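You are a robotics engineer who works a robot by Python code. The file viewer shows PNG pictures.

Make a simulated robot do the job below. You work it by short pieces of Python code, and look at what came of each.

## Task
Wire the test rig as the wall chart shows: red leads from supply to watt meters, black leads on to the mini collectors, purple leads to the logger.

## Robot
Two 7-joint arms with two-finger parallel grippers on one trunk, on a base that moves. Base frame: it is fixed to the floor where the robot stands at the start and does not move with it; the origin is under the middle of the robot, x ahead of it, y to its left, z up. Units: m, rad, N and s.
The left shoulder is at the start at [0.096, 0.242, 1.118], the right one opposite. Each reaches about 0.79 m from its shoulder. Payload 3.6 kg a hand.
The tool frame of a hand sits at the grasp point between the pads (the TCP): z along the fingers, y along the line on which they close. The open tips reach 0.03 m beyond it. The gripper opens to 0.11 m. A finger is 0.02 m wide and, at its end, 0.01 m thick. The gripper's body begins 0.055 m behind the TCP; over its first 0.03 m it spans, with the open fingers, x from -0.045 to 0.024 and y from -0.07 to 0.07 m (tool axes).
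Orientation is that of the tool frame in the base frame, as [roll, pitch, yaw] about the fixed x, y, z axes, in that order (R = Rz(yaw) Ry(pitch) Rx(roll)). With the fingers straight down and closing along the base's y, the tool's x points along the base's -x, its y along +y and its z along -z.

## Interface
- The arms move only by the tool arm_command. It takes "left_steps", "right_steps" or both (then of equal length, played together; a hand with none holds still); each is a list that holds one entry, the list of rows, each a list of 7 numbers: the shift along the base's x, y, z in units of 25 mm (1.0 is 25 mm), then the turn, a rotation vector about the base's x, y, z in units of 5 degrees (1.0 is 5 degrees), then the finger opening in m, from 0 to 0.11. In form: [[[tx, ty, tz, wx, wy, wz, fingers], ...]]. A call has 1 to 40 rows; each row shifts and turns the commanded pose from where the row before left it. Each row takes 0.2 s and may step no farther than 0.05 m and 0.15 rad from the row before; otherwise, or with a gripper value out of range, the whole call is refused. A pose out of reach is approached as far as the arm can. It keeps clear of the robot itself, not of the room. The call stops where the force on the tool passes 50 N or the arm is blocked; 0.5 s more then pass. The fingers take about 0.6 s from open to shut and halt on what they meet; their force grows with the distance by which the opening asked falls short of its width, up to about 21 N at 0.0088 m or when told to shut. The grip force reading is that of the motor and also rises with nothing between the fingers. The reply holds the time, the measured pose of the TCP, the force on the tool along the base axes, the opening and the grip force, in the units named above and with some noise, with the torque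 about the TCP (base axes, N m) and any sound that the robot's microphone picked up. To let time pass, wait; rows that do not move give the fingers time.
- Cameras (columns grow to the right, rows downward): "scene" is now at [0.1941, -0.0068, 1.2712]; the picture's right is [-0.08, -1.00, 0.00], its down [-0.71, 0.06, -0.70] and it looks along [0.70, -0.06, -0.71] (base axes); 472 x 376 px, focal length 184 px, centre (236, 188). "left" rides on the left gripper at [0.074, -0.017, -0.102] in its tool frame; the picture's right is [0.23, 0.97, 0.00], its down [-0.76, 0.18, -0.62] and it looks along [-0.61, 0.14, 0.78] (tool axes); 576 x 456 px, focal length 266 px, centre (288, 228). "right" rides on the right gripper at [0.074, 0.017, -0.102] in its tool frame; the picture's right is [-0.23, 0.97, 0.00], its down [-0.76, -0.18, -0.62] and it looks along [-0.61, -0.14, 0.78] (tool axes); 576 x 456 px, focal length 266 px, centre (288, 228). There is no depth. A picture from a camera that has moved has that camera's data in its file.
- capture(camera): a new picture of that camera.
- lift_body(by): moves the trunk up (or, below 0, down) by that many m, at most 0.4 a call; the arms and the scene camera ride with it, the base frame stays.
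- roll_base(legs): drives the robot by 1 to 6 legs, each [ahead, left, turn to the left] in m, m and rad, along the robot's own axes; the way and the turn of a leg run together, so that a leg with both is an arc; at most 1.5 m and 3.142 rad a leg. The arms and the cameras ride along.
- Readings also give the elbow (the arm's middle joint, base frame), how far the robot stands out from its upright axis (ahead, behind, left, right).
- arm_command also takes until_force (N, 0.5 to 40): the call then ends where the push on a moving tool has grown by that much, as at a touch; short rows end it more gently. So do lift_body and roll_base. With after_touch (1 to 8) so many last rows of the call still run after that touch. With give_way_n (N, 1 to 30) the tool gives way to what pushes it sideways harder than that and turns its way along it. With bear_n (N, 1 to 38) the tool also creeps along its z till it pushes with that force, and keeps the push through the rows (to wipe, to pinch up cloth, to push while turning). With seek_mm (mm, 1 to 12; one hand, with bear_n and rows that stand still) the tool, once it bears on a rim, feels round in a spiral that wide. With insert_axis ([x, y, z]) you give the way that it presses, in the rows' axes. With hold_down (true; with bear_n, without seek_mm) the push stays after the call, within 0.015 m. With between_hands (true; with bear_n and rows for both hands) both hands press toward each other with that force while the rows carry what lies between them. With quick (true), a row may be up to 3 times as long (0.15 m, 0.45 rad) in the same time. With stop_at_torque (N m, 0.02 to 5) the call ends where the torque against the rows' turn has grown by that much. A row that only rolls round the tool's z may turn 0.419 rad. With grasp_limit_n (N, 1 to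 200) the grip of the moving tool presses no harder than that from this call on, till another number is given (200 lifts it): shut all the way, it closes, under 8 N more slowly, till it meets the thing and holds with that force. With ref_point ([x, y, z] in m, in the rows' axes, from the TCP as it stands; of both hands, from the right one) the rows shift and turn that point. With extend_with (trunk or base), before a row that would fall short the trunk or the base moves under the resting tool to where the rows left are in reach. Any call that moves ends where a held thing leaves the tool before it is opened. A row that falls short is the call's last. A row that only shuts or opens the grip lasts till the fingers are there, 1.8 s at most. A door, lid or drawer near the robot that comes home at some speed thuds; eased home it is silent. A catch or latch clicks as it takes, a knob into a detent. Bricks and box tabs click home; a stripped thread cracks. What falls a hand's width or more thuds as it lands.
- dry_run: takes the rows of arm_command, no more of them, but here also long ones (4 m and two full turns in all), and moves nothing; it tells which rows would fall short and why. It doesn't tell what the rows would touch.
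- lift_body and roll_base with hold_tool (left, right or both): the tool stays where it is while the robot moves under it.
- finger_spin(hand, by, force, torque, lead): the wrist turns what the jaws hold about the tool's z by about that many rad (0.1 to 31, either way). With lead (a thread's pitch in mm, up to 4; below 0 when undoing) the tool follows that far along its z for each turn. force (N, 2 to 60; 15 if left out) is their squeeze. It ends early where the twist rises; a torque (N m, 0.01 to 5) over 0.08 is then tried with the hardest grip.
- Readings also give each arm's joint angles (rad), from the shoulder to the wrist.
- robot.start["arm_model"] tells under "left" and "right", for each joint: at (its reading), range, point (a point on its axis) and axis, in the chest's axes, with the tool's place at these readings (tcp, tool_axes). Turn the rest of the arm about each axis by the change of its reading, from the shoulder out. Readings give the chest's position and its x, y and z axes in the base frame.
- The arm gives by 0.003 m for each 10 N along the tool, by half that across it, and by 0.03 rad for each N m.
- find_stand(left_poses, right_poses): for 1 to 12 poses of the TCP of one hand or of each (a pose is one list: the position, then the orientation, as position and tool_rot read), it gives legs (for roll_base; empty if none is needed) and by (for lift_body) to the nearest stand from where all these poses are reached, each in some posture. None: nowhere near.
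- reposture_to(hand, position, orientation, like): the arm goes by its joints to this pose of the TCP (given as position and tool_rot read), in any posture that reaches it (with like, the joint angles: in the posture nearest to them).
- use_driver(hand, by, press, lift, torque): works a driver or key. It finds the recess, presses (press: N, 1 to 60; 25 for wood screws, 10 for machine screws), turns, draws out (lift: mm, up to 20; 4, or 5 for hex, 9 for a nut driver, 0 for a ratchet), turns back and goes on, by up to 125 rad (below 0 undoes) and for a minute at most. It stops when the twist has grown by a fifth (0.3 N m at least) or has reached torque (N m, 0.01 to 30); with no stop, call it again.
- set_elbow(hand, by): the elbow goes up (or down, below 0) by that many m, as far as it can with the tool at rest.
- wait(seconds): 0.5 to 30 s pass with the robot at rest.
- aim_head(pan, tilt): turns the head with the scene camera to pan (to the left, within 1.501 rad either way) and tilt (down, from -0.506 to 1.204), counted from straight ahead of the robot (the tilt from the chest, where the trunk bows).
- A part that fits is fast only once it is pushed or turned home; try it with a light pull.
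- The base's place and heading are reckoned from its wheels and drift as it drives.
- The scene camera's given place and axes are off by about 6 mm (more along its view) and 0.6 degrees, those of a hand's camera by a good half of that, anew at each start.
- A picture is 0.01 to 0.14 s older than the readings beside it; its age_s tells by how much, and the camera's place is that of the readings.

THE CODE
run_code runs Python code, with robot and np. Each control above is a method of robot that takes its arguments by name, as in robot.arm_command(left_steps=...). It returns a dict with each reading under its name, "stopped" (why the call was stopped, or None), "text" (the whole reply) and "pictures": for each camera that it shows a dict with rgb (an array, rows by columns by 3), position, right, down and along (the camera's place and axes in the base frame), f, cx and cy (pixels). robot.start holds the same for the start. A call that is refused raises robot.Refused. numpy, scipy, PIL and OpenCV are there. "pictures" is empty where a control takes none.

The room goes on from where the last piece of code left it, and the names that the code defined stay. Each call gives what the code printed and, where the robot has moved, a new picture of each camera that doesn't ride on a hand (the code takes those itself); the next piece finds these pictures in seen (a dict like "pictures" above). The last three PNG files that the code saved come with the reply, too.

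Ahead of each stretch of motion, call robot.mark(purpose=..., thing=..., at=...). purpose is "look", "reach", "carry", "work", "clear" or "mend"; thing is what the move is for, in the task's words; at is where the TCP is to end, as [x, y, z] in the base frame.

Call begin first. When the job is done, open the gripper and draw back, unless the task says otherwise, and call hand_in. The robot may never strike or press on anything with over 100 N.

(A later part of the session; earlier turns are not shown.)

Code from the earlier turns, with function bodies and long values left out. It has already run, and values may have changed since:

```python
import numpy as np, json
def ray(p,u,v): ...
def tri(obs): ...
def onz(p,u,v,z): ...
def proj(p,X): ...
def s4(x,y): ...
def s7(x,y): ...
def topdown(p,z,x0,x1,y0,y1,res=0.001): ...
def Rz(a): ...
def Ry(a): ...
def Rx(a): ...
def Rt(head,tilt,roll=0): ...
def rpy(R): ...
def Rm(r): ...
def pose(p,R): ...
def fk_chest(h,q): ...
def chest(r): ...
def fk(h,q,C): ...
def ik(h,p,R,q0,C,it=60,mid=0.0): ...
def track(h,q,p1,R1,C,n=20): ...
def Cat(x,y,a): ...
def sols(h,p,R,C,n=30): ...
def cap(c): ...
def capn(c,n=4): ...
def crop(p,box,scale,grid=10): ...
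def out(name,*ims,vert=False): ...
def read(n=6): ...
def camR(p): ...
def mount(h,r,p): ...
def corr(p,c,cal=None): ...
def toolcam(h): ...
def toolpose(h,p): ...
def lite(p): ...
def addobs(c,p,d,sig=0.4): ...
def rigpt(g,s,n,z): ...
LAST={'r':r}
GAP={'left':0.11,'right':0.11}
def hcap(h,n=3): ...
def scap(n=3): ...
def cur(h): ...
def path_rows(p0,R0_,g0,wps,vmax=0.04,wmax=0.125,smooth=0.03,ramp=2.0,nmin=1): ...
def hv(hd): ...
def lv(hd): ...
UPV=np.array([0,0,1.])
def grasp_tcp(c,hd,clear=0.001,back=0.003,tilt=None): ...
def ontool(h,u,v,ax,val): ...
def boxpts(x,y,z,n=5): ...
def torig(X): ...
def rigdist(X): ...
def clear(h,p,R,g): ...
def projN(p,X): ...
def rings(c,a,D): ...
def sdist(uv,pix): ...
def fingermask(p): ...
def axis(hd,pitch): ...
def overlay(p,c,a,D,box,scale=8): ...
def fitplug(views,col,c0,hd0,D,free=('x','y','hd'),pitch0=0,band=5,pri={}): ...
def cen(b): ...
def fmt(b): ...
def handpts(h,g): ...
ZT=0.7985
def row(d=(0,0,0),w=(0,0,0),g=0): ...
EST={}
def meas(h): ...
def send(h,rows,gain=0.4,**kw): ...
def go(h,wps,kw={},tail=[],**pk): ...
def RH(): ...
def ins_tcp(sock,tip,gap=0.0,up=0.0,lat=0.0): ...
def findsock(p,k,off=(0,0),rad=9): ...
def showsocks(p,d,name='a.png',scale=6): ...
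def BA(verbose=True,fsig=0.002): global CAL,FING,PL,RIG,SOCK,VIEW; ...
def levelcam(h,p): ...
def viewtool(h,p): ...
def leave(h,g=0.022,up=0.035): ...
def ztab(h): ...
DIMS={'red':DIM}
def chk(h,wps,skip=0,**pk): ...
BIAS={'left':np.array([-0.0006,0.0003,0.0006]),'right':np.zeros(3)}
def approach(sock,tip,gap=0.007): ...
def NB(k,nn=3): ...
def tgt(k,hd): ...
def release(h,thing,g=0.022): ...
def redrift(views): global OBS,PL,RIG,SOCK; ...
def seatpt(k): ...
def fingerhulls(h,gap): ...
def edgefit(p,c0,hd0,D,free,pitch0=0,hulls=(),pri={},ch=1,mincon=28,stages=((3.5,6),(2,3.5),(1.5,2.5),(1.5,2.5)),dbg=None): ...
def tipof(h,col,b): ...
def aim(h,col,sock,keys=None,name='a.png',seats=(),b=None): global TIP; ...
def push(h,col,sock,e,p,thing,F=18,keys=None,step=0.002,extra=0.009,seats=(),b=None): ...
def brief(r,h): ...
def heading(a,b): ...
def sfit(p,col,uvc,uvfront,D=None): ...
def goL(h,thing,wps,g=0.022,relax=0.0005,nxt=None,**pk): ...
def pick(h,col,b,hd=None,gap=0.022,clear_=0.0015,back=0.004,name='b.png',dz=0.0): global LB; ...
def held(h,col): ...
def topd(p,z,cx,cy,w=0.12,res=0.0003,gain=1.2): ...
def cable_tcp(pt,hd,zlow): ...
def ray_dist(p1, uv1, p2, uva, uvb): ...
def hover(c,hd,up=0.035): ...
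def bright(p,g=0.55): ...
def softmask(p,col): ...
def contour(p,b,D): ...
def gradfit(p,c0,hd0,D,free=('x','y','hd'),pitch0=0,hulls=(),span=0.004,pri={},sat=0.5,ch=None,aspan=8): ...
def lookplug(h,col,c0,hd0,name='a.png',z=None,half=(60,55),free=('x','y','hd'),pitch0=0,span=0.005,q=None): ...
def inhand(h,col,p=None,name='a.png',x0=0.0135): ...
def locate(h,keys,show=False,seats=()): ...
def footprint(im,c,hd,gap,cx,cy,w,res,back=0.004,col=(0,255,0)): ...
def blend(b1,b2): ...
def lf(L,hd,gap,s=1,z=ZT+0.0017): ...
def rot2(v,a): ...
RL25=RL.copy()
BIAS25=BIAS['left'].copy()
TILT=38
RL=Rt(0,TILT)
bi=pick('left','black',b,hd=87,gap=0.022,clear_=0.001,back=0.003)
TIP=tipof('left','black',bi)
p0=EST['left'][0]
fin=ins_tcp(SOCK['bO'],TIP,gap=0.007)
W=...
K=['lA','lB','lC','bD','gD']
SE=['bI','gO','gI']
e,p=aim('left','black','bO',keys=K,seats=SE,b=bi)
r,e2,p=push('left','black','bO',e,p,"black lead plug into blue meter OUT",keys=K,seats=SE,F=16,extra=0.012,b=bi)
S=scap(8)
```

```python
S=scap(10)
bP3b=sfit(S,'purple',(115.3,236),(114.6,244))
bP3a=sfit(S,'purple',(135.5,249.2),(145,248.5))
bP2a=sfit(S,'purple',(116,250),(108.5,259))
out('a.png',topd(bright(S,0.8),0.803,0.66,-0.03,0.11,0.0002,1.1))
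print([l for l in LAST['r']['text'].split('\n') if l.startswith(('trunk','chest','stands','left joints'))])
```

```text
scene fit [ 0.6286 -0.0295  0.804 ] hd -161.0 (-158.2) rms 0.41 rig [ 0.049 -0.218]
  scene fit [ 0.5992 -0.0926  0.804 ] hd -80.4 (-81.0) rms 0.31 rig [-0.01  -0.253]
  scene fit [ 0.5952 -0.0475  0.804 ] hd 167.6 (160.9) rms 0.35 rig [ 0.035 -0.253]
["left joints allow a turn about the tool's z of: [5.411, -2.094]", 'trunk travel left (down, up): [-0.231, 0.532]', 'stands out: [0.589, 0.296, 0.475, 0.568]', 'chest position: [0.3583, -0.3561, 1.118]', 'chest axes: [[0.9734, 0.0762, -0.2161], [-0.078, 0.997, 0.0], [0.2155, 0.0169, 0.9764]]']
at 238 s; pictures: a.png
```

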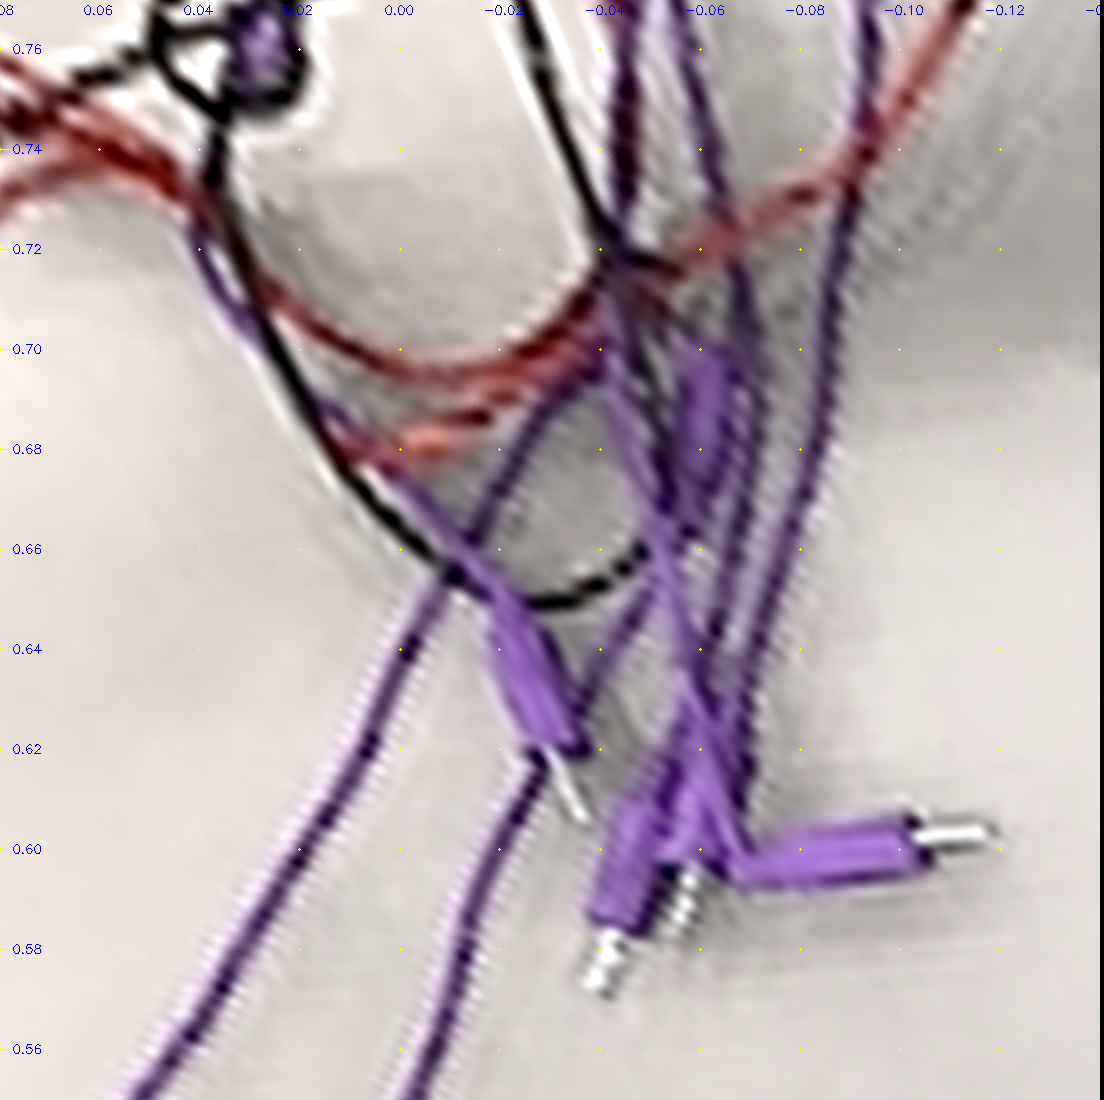

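```python
def settilt(t):
    global TILT,RL
    TILT=t;RL=Rt(0,t);BIAS['left']=RL@RL25.T@BIAS25
settilt(25)
c=cen(bP3b);hd=-161
GAP['left']=0.02
p0,R0_=EST['left']
W=[(p0+UPV*0.03-hv(RH())*0.025,R0_,0.02,0.025),(np.array([0.765,-0.17,0.95]),Rt(-15,24),0.022),(np.array([0.69,-0.10,0.955]),Rt(-85,25),0.022),(hover(c,hd)+UPV*0.03-lv(0)*0.01,Rt(hd+12,TILT),0.022),(hover(c,hd,0.04),Rt(hd,TILT),0.022,0.025)]
ok=chk('left',W,skip=2,wmax=0.14)
```

```text
rows 25 | body-rig [52, 63, 73, 80, 89, 97, 103, 104, 106, 108, 112, 116, 122, 124, 124, 123, 121, 121, 115, 103, 94, 86, 78, 66, 63] | finger-rig [10, 21, 35, 48, 65, 78, 86, 92, 99, 107, 116, 124, 134, 142, 148, 150, 153, 156, 160, 162, 164, 166, 165, 164, 164] | table [0.0783 0.038 ] | every row is in reach
at 238 s; pictures: scene
```

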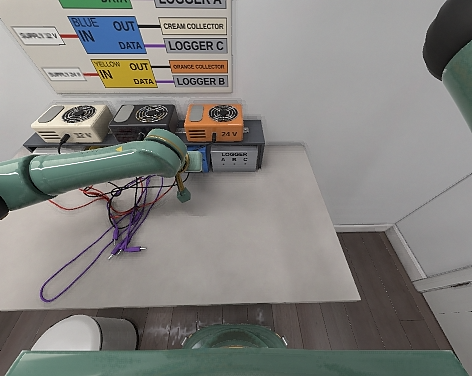

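```python
GAP['left']=0.0
r=goL('left',"black lead plug in blue meter OUT",W[:3],g=0.02,nxt=("purple lead plug",grasp_tcp(c,hd)),wmax=0.14)
S=scap(8);H=hcap('left',4)
out('a.png',crop(S,(0,100,280,310),5))
out('b.png',crop(bright(H,0.7),(0,0,576,330),3))
```

```text
t=239.6 stop=None pos=[0.8301, -0.1774, 0.8648] F=[0.7, -0.7, -0.3] M=[0.0, 0.01, 0.04] gap=0.0203 grip=0.0 q=[1.4, 0.66, -1.44, 1.99, 1.13, -1.73, 1.9] el=[0.59, 0.07, 1.02] 
  track err mm [ 1.1 -0.5  0.8] deg [ 0.1  -0.56  0.13]
t=243.3 stop=None pos=[0.6903, -0.1015, 0.9538] F=[-0.5, -0.4, 0.6] M=[0.03, 0.03, 0.02] gap=0.0226 grip=0.0 q=[1.38, 1.18, -1.05, 2.15, 2.29, -1.69, -0.12] el=[0.47, 0.17, 1.07] 
  track err mm [-0.6 -1.1 -1.1] deg [-0.47 -0.09 -0.05]
at 243 s; pictures: scene, a.png, b.png
```

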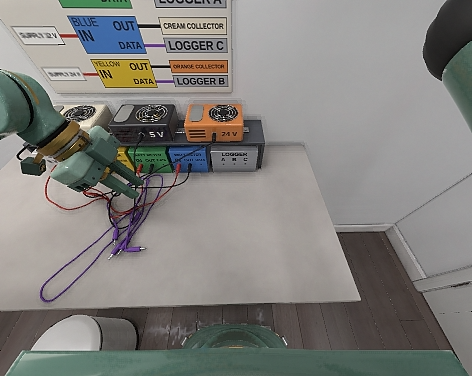

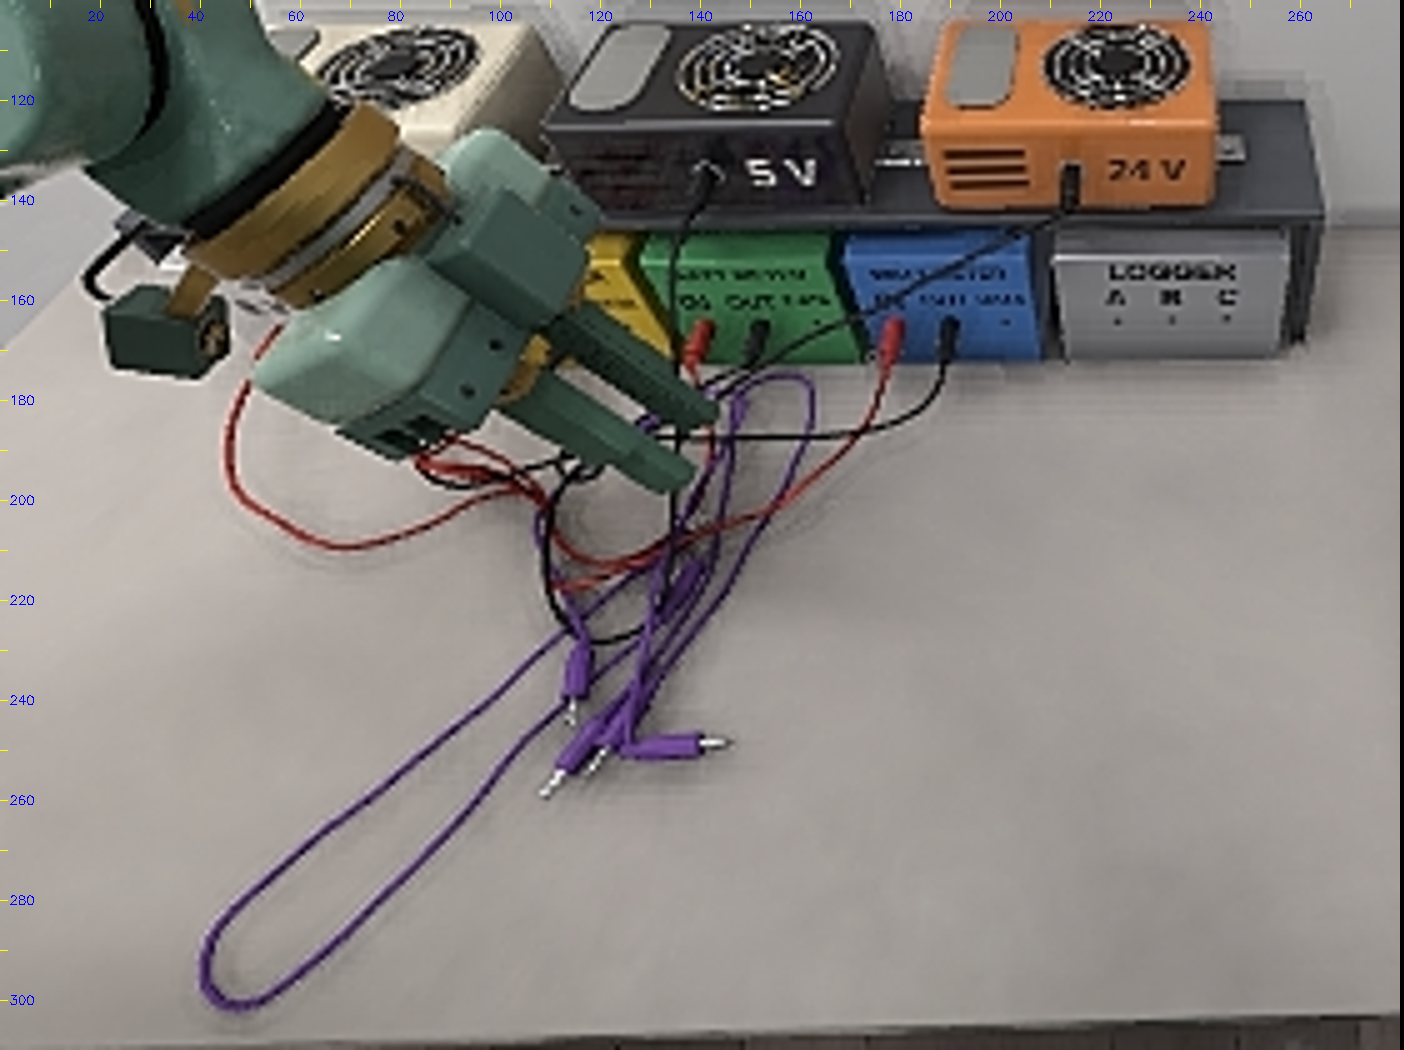

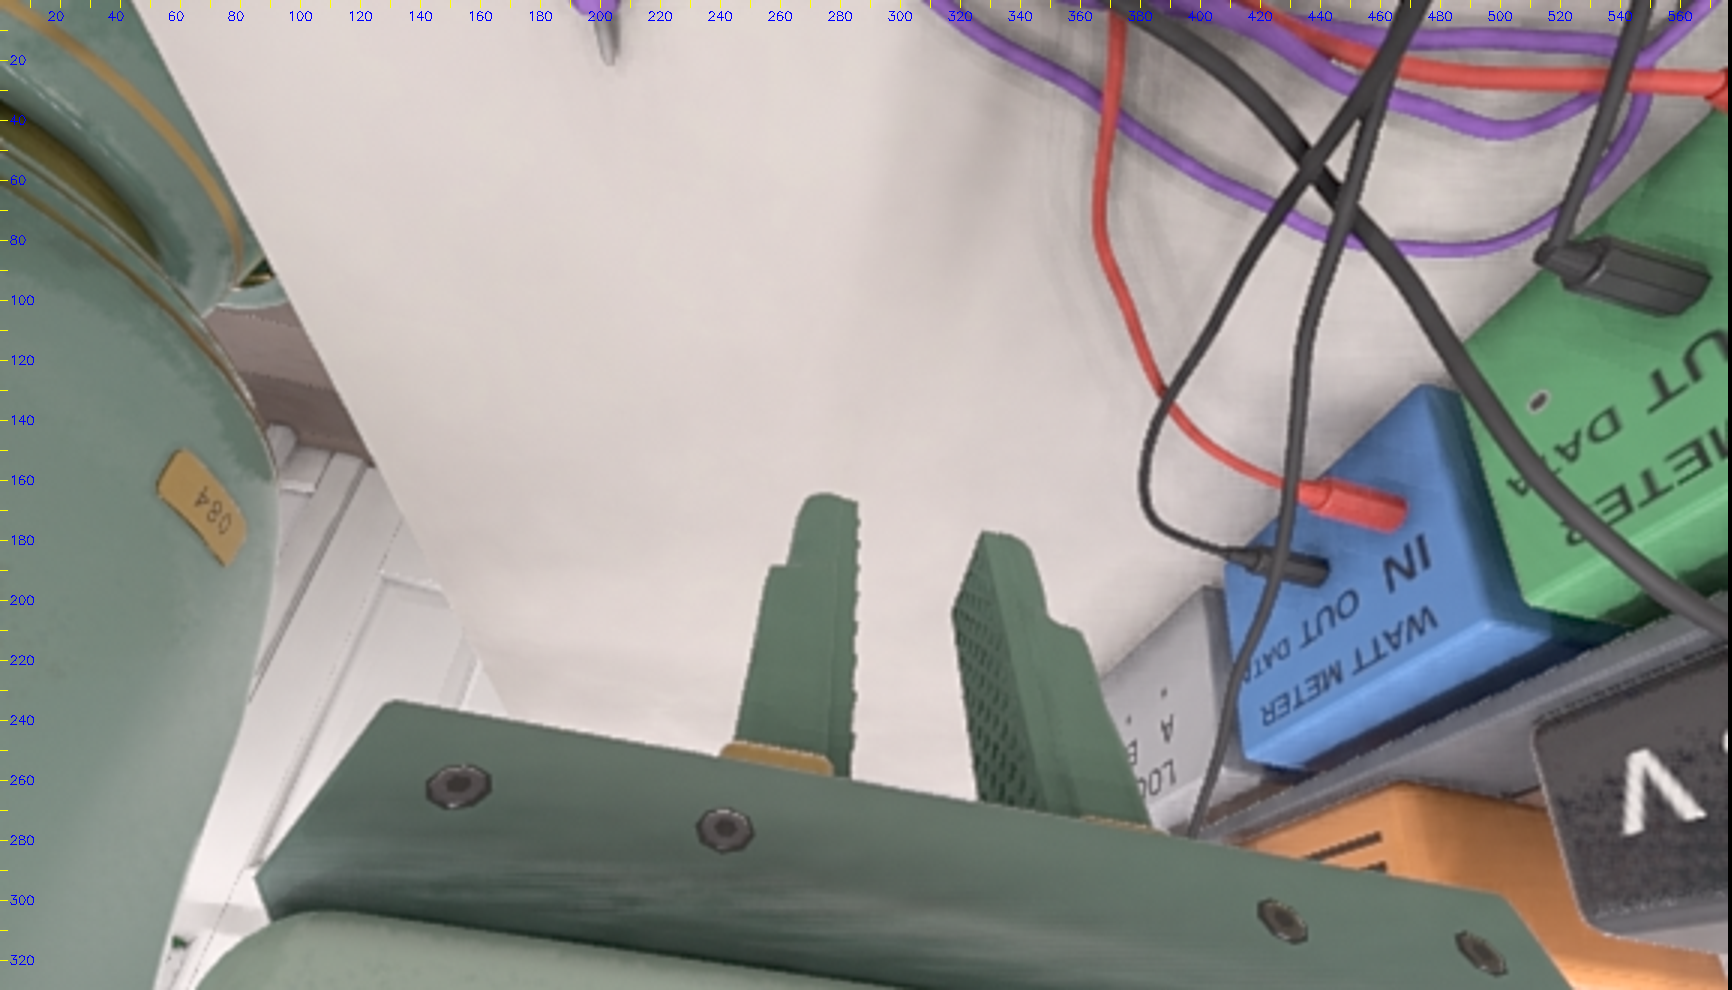

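```python
def ray(p,u,v):
    d=p['along']+p['right']*(u-p['cx'])/p['f']+p['down']*(v-p['cy'])/p['f'];return d/np.linalg.norm(d)
def dens(P,n=30):
    P=np.array(P,float);return np.vstack([np.linspace(P[i],P[i+1],n) for i in range(len(P)-1)])
def curve3(pa,A_,pb,B_):
    B_=dens(B_);res=[]
    for u,v in A_:
        d=ray(pa,u,v);ts=np.linspace(0.02,1.0,1000);X=pa['position']+np.outer(ts,d);X=X[(X[:,2]>ZT)&(X[:,2]<0.97)]
        uv=projN(pb,X);dd=np.linalg.norm(uv[:,None]-B_[None],axis=2).min(1);i=dd.argmin();res.append(np.r_[X[i],dd[i]])
    return np.array(res)
np.set_printoptions(suppress=True)
CK1=curve3(H,[(384,173),(381,155),(392,128),(415,88),(437,55),(457,30),(470,0)],S,[(189,173),(187,181),(180,186),(170,187.3),(150,187.3),(120,187.3)])
CK2=curve3(H,[(398,275),(412,222),(427,190),(434,120),(448,70),(458,32)],S,[(212,143),(195,152),(180,160),(165,168),(150,176),(120,189)])
CK3=curve3(H,[(575,210),(510,155),(475,100),(440,62),(410,30),(380,7)],S,[(138,142),(135,150),(135,170),(135,190),(134,210),(133,222)])
for C in (CK1,CK2,CK3): print(np.round(C,3))
```

```text
[[ 0.794 -0.177  0.836  0.087]
 [ 0.778 -0.159  0.832  0.036]
 [ 0.757 -0.115  0.849  0.064]
 [ 0.74  -0.073  0.867  0.163]
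 [ 0.736 -0.052  0.87   0.171]
 [ 0.738 -0.041  0.867  0.057]
 [ 0.73  -0.028  0.874  0.587]]
[[ 0.838 -0.223  0.924  0.109]
 [ 0.803 -0.157  0.9    0.082]
 [ 0.796 -0.129  0.886  0.136]
 [ 0.756 -0.078  0.88   0.205]
 [ 0.744 -0.054  0.875  0.282]
 [ 0.735 -0.039  0.873  0.275]]
[[ 0.817 -0.061  0.935  0.154]
 [ 0.784 -0.062  0.911  0.169]
 [ 0.764 -0.058  0.883  0.173]
 [ 0.744 -0.057  0.863  0.143]
 [ 0.726 -0.056  0.845  0.281]
 [ 0.708 -0.057  0.832  0.311]]
at 243 s; pictures: none, as the robot has not moved
```

```python
r=go('left',W[3:],wmax=0.14)
b,q=lookplug('left','purple',c,hd,z=0.806)
S=scap(8)
bb=fitplug([q,S],'purple',np.r_[cen(b)[:2],0.806],b['hd'],DIMS['purple'],free=('x','y','z','hd','pitch'))
print(np.round(cen(bb),4),bb['hd'],bb['pitch'],bb['rms'])
im=topd(bright(q,0.7),0.803,0.635,-0.035,0.06,0.00015,1.0);footprint(im,cen(bb),bb['hd'],0.018,0.635,-0.035,0.06,0.00015)
out('b.png',im,crop(bright(q,0.7),(180,0,440,200),4))
```

```text
t=245.9 stop=None pos=[0.6482, -0.0238, 0.874] F=[0.5, 0.1, -0.1] M=[0.03, 0.01, 0.01] gap=0.0226 grip=0.0 q=[1.24, 1.11, -1.11, 1.93, 2.58, -2.33, -1.21] el=[0.48, 0.16, 1.04] 
  track err mm [2.  0.2 2.2] deg [-0.37  0.45  0.04]
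  plug [ 0.628  -0.0317  0.806 ] hd -160.6 pitch 0.0 rms 0.33 score 0.00
[ 0.63   -0.0306  0.8078] -160.92405598544144 3.911579901858714 0.3172994008359544
at 246 s; pictures: scene, a.png, b.png
```

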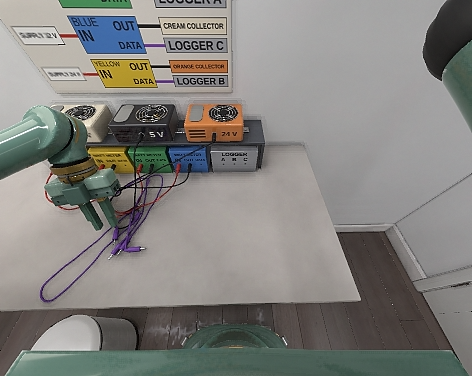

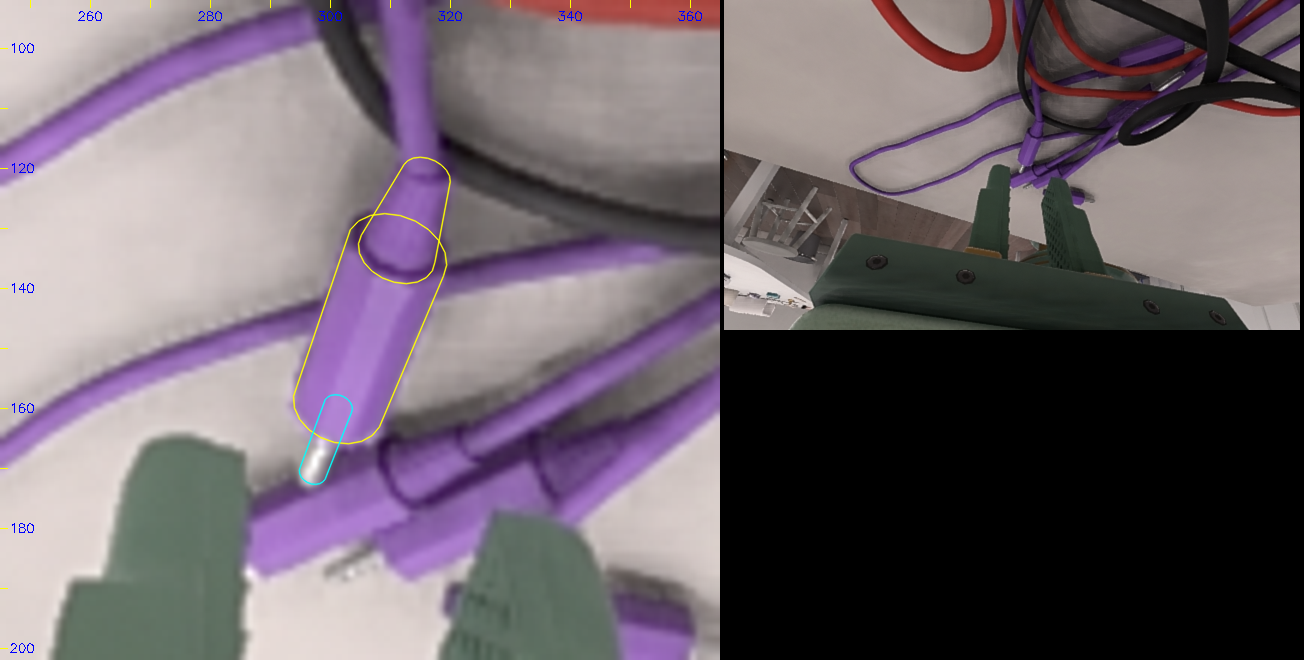

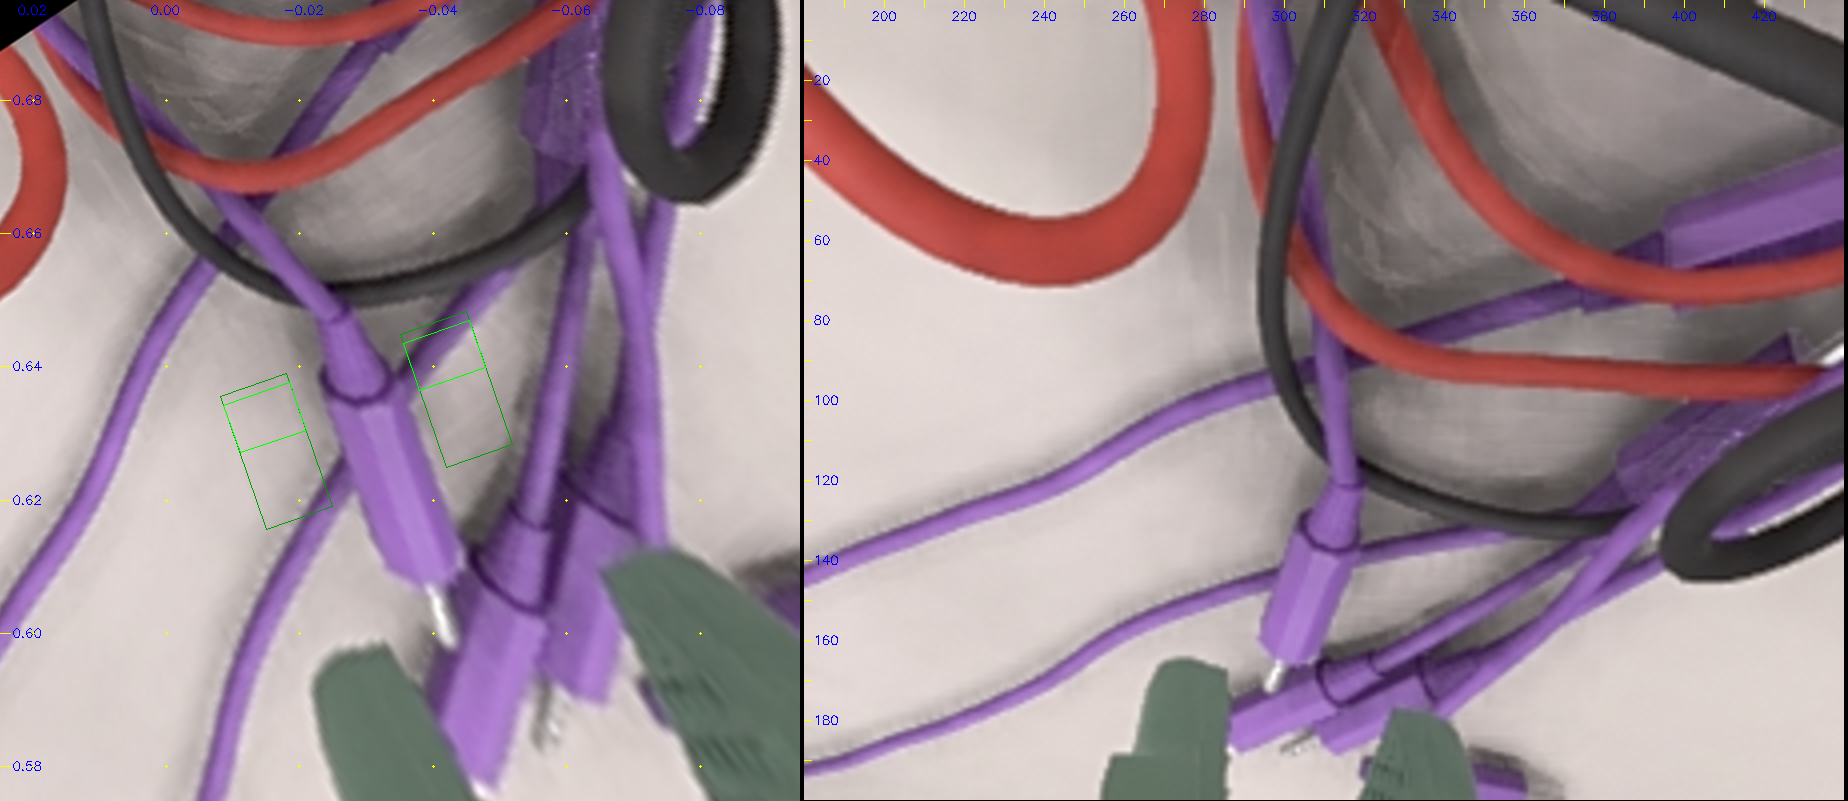

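```python
LB=0.025;hd=bb['hd']
g=grasp_tcp(cen(bb),hd,clear=0.0046,back=0.004)
robot.mark(purpose="reach",thing="purple lead plug",at=g.tolist())
r=go('left',[(g+UPV*0.012-hv(hd)*0.001,Rt(hd,TILT),0.018,0.02),(g,Rt(hd,TILT),0.018,0.01)])
b,q=lookplug('left','purple',cen(bb),hd,z=0.8075)
S=scap(6);out('b.png',crop(S,(60,170,180,270),8))
p0,_=EST['left'];gs=grasp_tcp(cen(b),b['hd'],clear=0.0046,back=0.004)
print('TCP - ideal: along %.4f lat %.4f z %.4f'%((p0-gs)@hv(hd),(p0-gs)@lv(hd),(p0-gs)[2]))
```

```text
t=248.0 stop=None pos=[0.6431, -0.025, 0.8355] F=[1.0, -0.4, 0.8] M=[-0.07, 0.0, 0.05] gap=0.0185 grip=0.1 q=[1.11, 1.09, -1.08, 1.92, 2.43, -2.23, -1.3] el=[0.48, 0.16, 1.02] 
  track err mm [-0.5  0.9  0.5] deg [-0.38 -0.   -0.09]
  plug [ 0.6282 -0.0307  0.8075] hd -158.4 pitch 0.0 rms 0.33 score 0.00
TCP - ideal: along -0.0016 lat 0.0007 z 0.0002
at 248 s; pictures: scene, a.png, b.png
```

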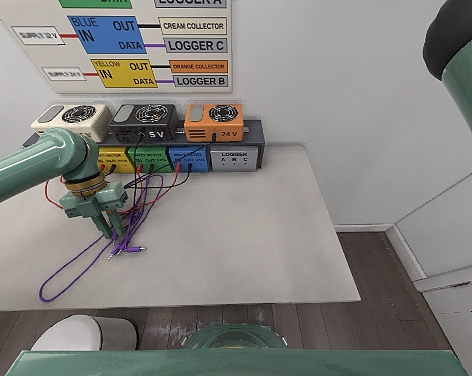

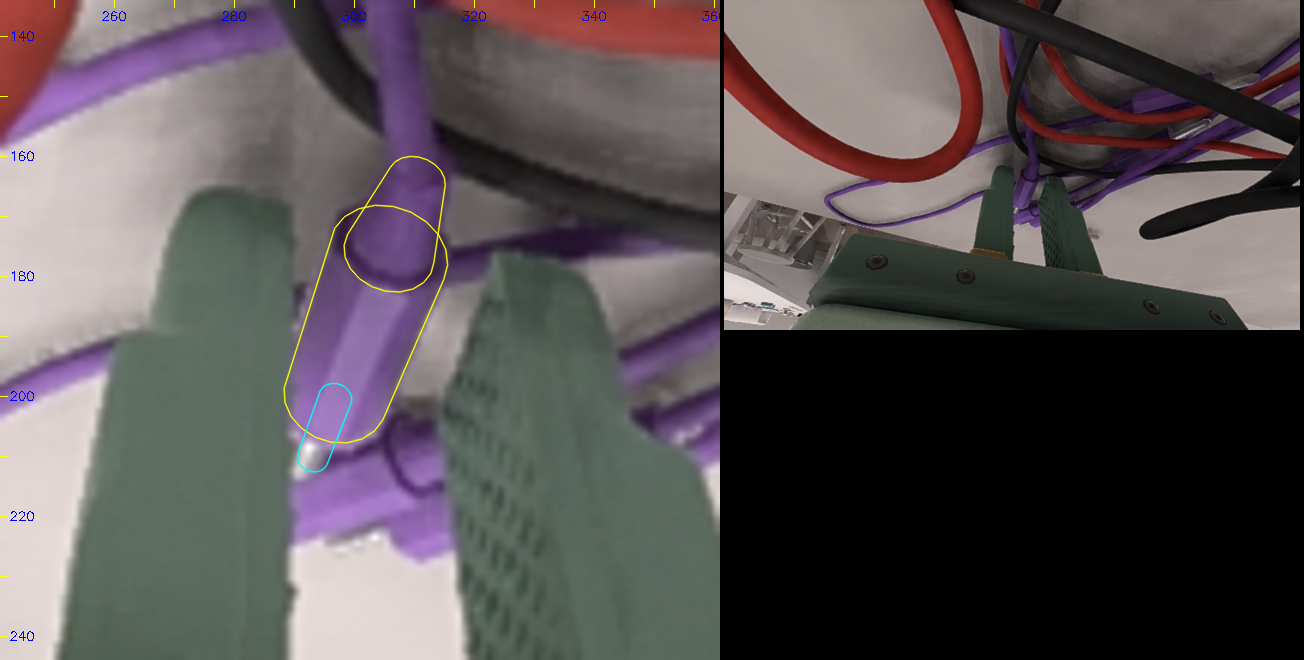

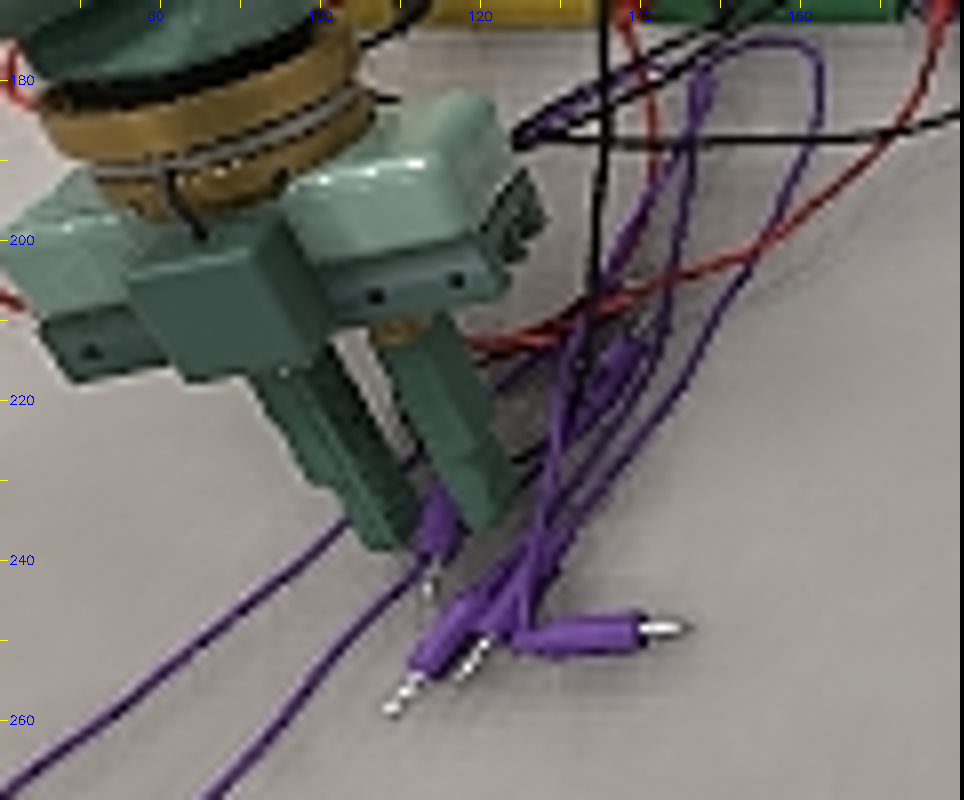

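```python
r=send('left',[row(hv(hd)*0.001-lv(hd)*0.0005,g=0.014),row(g=0),row(g=0)])
bi=inhand('left','purple',name='b.png');print(held('left','purple'))
S=scap(10);out('a.png',crop(S,(90,215,150,265),14))
```

```text
t=248.6 stop=None pos=[0.6395, -0.0263, 0.8342] F=[0.3, -1.0, 2.4] M=[-0.05, -0.02, -0.01] gap=0.0103 grip=21.0 q=[1.11, 1.09, -1.08, 1.93, 2.43, -2.23, -1.29] el=[0.48, 0.16, 1.02] 
  track err mm [-1.6 -0.1 -0.6] deg [ 0.01  0.07 -0.  ]
  in hand x 0.0074 z -0.0243 pitch -2.0 score 0.22
True
at 249 s; pictures: scene, b.png, a.png
```

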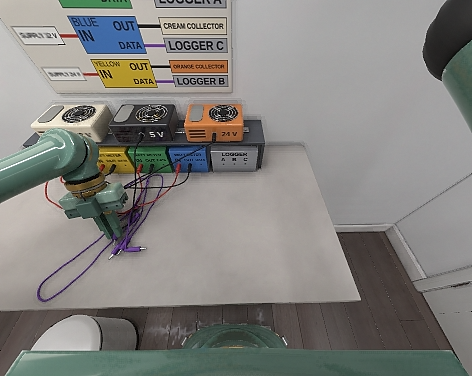

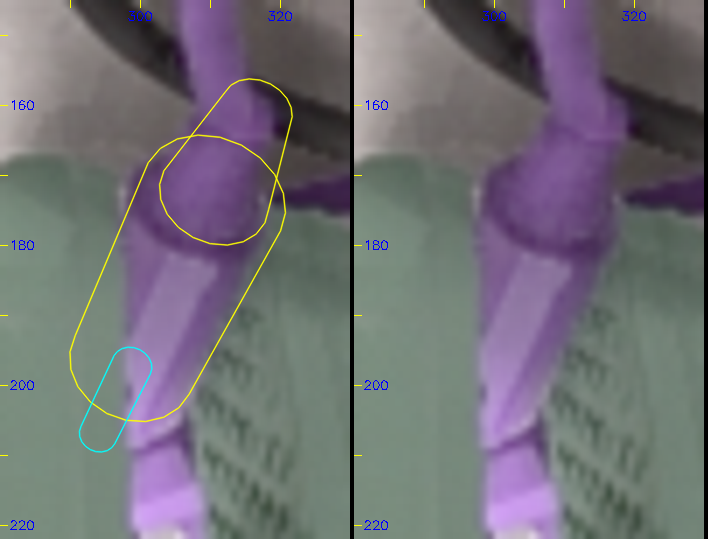

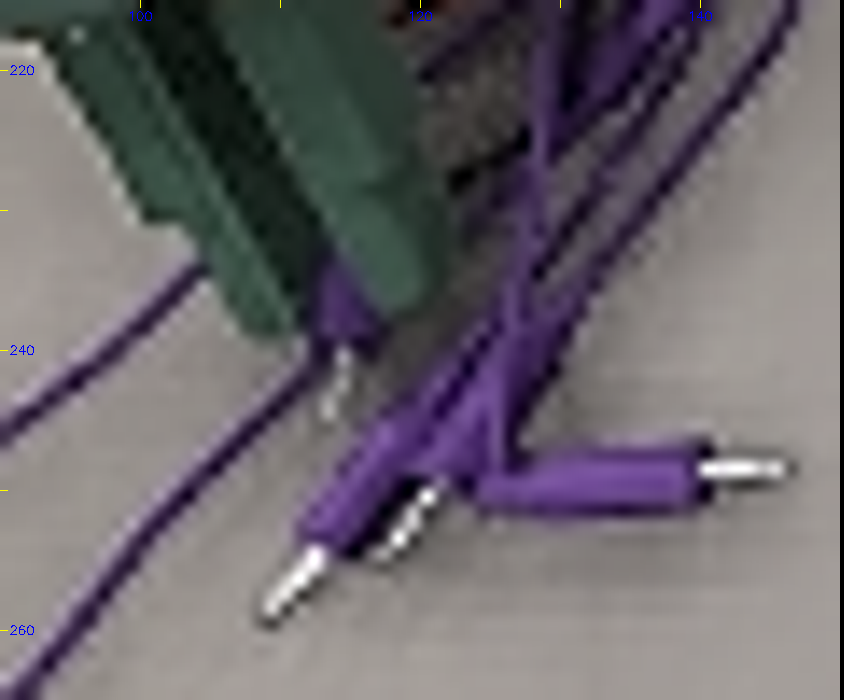

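```python
def purp(p,pw=2.0):
    im=np.asarray(p['rgb'],float);ra=(im[...,1]+8)/((im[...,0]+im[...,2])/2+8)
    g=np.clip(150*np.minimum(ra,1.03)**pw,0,255)
    return dict(p,rgb=np.repeat(g[...,None],3,2))
def inhand(h,col,p=None,name='a.png',x0=0.0135,zpri=None):
    p=p or hcap(h,5);Hl=levelcam(h,p);D=DIMS[col];th=np.radians(TILT)
    z0=-(0.01*np.sin(th)+0.03*np.cos(th))+0.004;x0=0.01*np.cos(th)+0.03*np.sin(th)+0.004-0.0125
    pri={'pitch':4,'z':0.003}
    if zpri is not None: z0=zpri;pri['z']=0.0007
    b=gradfit(purp(Hl) if col=='purple' else Hl,[x0,0,z0],0,D,free=('x','z','pitch'),hulls=fingerhulls(h,LAST['r'][h+'_finger_gap']),span=0.0035,pri=pri,ch=None if col=='black' else 1,aspan=4)
    b['pitch']-=0.6
    print('  in hand x %.4f z %.4f pitch %.1f score %.2f'%(b['x'],b['z'],b['pitch'],b['score']))
    box=(280,145,330,222);Hb_=dict(Hl,rgb=255*(Hl['rgb']/160)**0.6)
    b['im']=[overlay(Hb_,cen(b),axis(0,b['pitch']),D,box,7),crop(Hb_,box,7)]
    if name: out(name,*b['im'],crop(purp(Hl),box,7))
    return b
bi=inhand('left','purple',name='b.png')
print('expected x',(cen(b)-EST['left'][0])@hv(hd),'z',0.8075-EST['left'][0][2])
```

```text
in hand x 0.0118 z -0.0264 pitch 0.5 score 0.53
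expected x 0.013245522242887133 z -0.02696509077643161
at 249 s; pictures: b.png
```

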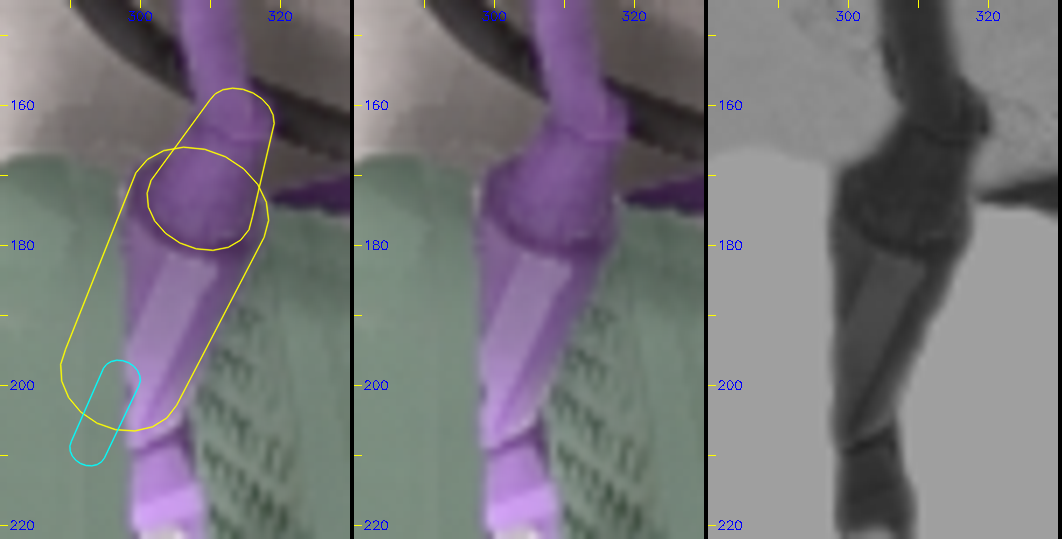

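```python
bi['pitch']=2.0;bi['x']=0.0128
TIP=tipof('left','purple',bi);print(TIP);p0=EST['left'][0]
fin=ins_tcp(SOCK['yD'],TIP,gap=0.008)
W=[(p0+np.array([0.003,0.001,0.04]),Rt(-156,TILT),0,0.025),(np.array([0.66,-0.01,0.935]),Rt(-110,TILT),0,0.035),(np.array([0.72,0.01,0.96]),Rt(-40,TILT),0,0.035),(ins_tcp(SOCK['yD'],TIP,gap=0.026,up=0.085),Rt(RH()-3,TILT),0,0.035),
   (ins_tcp(SOCK['yD'],TIP,gap=0.018,up=0.02),Rt(RH(),TILT),0,0.03),(fin,Rt(RH(),TILT),0,0.012)]
print(np.round([w[0] for w in W],3))
ok=chk('left',W,wmax=0.14)
```

```text
[ 0.0403  0.0004 -0.0257]
[[ 0.644 -0.025  0.874]
 [ 0.66  -0.01   0.935]
 [ 0.72   0.01   0.96 ]
 [ 0.776  0.019  0.948]
 [ 0.784  0.02   0.883]
 [ 0.794  0.021  0.863]]
rows 28 | body-rig [61, 64, 74, 85, 95, 106, 118, 126, 126, 125, 123, 122, 120, 117, 114, 112, 111, 109, 104, 98, 92, 85, 75, 63, 58, 54, 50, 49] | finger-rig [168, 167, 166, 166, 166, 168, 168, 167, 163, 158, 152, 146, 139, 130, 123, 116, 109, 101, 91, 81, 72, 63, 51, 40, 36, 32, 28, 26] | table [0.0764 0.0074] | every row is in reach
at 249 s; pictures: scene
```

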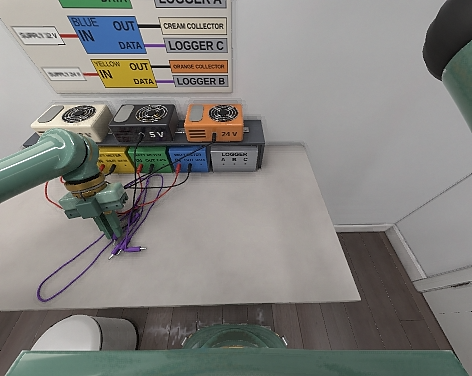

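```python
W[1]=(np.array([0.655,-0.012,0.915]),Rt(-112,TILT),0,0.035);W[2]=(np.array([0.71,0.008,0.945]),Rt(-42,TILT),0,0.035);W[3]=(ins_tcp(SOCK['yD'],TIP,gap=0.028,up=0.075),Rt(RH()-3,TILT),0,0.035)
print(chk('left',W,wmax=0.14))
robot.mark(purpose="carry",thing="purple lead plug to yellow meter DATA",at=fin.tolist())
r=go('left',W[:4],wmax=0.14)
H=hcap('left',5);S=scap(6);bi=inhand('left','purple',H,name='c.png')
out('a.png',crop(S,(0,100,280,310),4))
out('b.png',crop(bright(H,0.7),(0,0,576,330),2))
```

```text
rows 28 | body-rig [61, 64, 73, 83, 94, 107, 120, 126, 127, 127, 127, 127, 123, 119, 116, 115, 114, 111, 106, 98, 91, 84, 75, 64, 59, 54, 50, 49] | finger-rig [168, 167, 167, 166, 166, 166, 168, 167, 165, 159, 154, 149, 143, 135, 127, 120, 113, 104, 93, 82, 72, 62, 52, 42, 37, 32, 28, 26] | table [0.0763 0.0073] | every row is in reach
True
t=253.9 stop=None pos=[0.7729, 0.0188, 0.9382] F=[-0.5, -0.6, -0.5] M=[-0.01, 0.0, 0.02] gap=0.0103 grip=21.2 q=[1.35, 1.23, -1.06, 2.06, 1.69, -1.67, 1.27] el=[0.46, 0.18, 1.07] 
  track err mm [-0.3  0.   0.2] deg [-0.13  0.   -0.39]
  in hand x 0.0124 z -0.0263 pitch -0.1 score 0.74
at 254 s; pictures: scene, c.png, a.png, b.png
```

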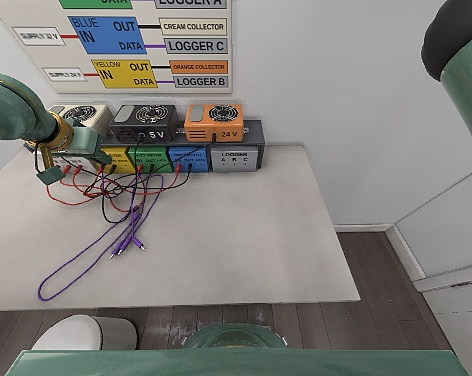

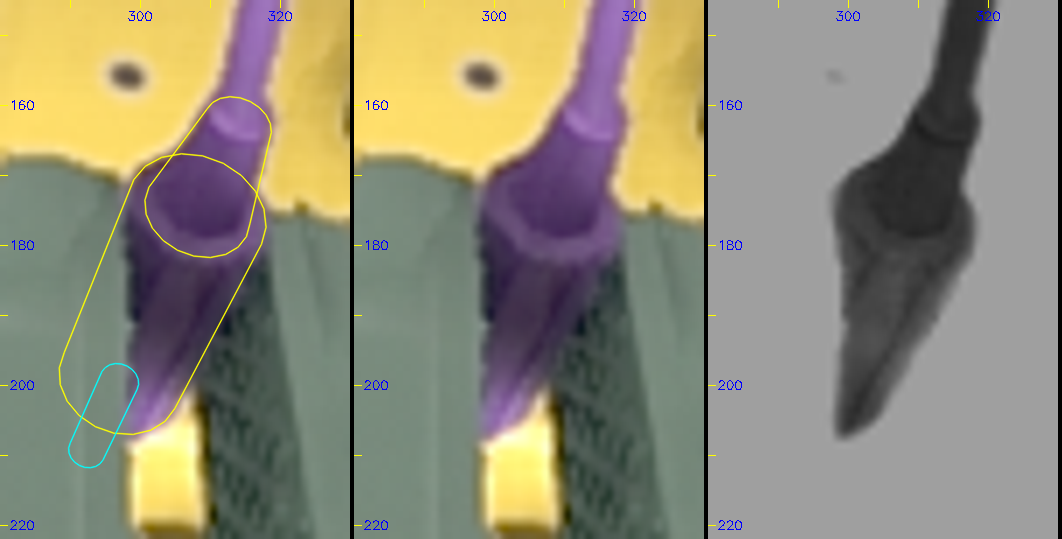

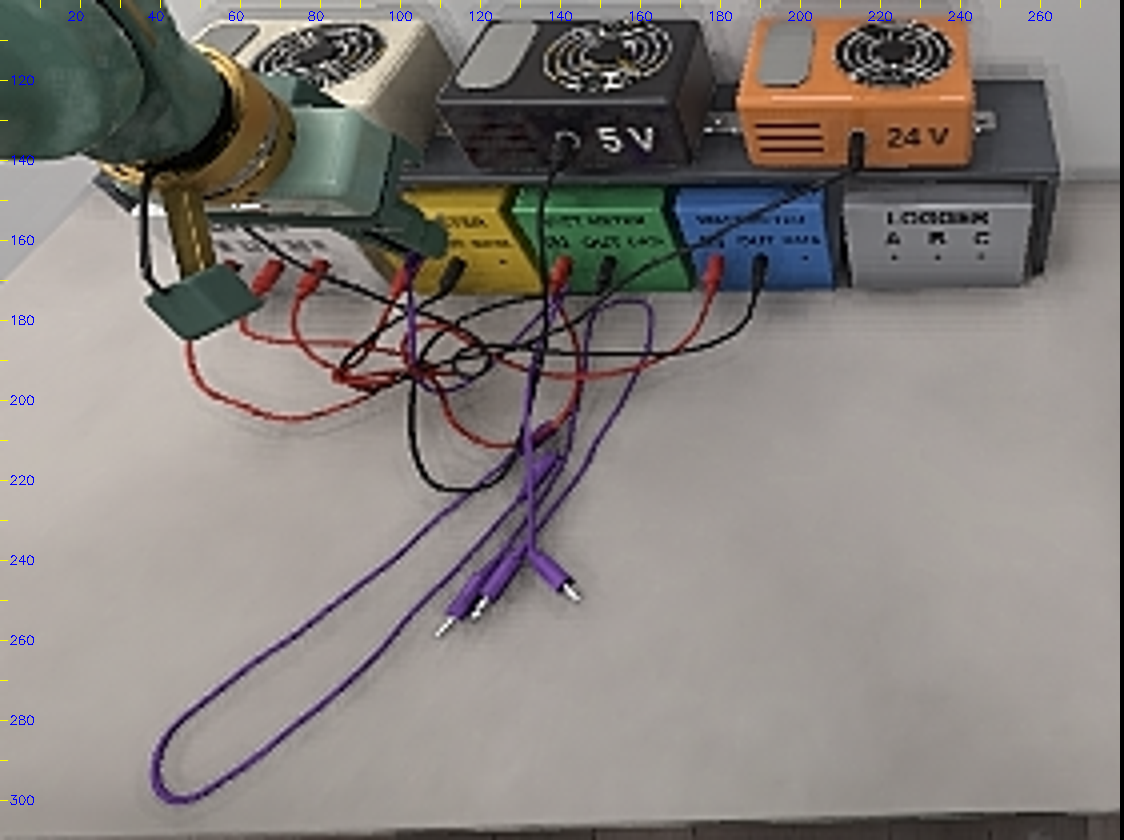

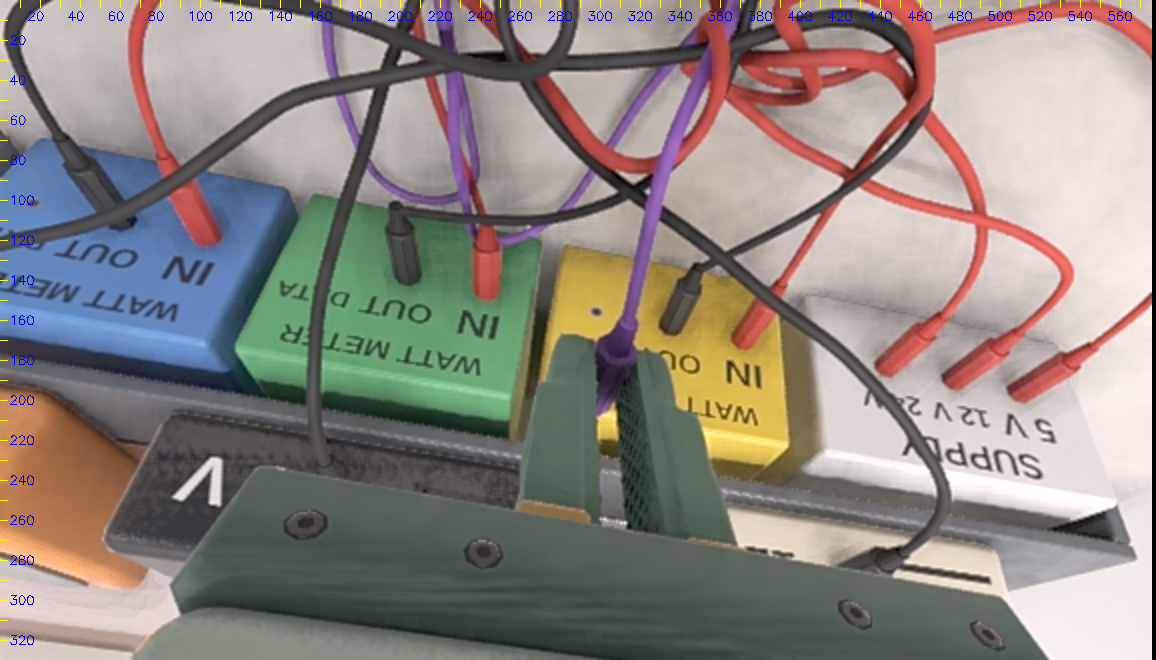

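```python
p=locate('left',['yD','bD'],seats=['yO','yI','gI','gO','s24','s12','s5','bI','bO'])
TIP=tipof('left','purple',bi);fin=ins_tcp(SOCK['yD'],TIP,gap=0.007)
W2=[(ins_tcp(SOCK['yD'],TIP,gap=0.018,up=0.02),Rt(RH(),TILT),0,0.03),(fin,Rt(RH(),TILT),0,0.012)]
r=go('left',W2)
K=['gD'];SE=['yO','yI','gI','gO','s24','s12']
e,p=aim('left','purple','yD',keys=K,seats=SE,b=bi)
```

```text
located by ['yD', 'bD', 'yO', 'yI', 'gI', 'gO', 's24', 's12', 's5', 'bO'] shift mm [-0.1  0.  -0.3] mrad [-1.6 -0.1  0.6] res px [ 0.   0.1 -0.1  0.2 -0.2 -0.2 -0.  -0.4  0.3 -0.3  0.1 -0.   0.1  0.
 -0.2 -0.1 -0.  -0.2  0.  -0.1]
t=255.3 stop=None pos=[0.7951, 0.0229, 0.8648] F=[-0.1, 0.4, 1.5] M=[0.01, 0.03, 0.02] gap=0.0103 grip=20.7 q=[1.2, 1.14, -1.11, 1.95, 1.46, -1.51, 1.26] el=[0.47, 0.17, 1.04] 
  track err mm [-0.4  2.1  0.5] deg [0.1  0.16 0.14]
  located by ['gD', 'yI', 'gO', 's24', 's12'] shift mm [ 0.4 -1.1 -0.5] mrad [-1.1  0.  -0. ] res px [ 0.1  0.1  0.3 -0.4 -0.5  0.1  0.2 -0.2 -0.4 -0. ]
  in hand x 0.0126 z -0.0262 pitch 0.9 score 0.71
  tip - socket (s,n,z) mm [ 0.95 -7.44 -0.51] pitch -0.3 yaw 0.2
at 255 s; pictures: scene, a.png
```

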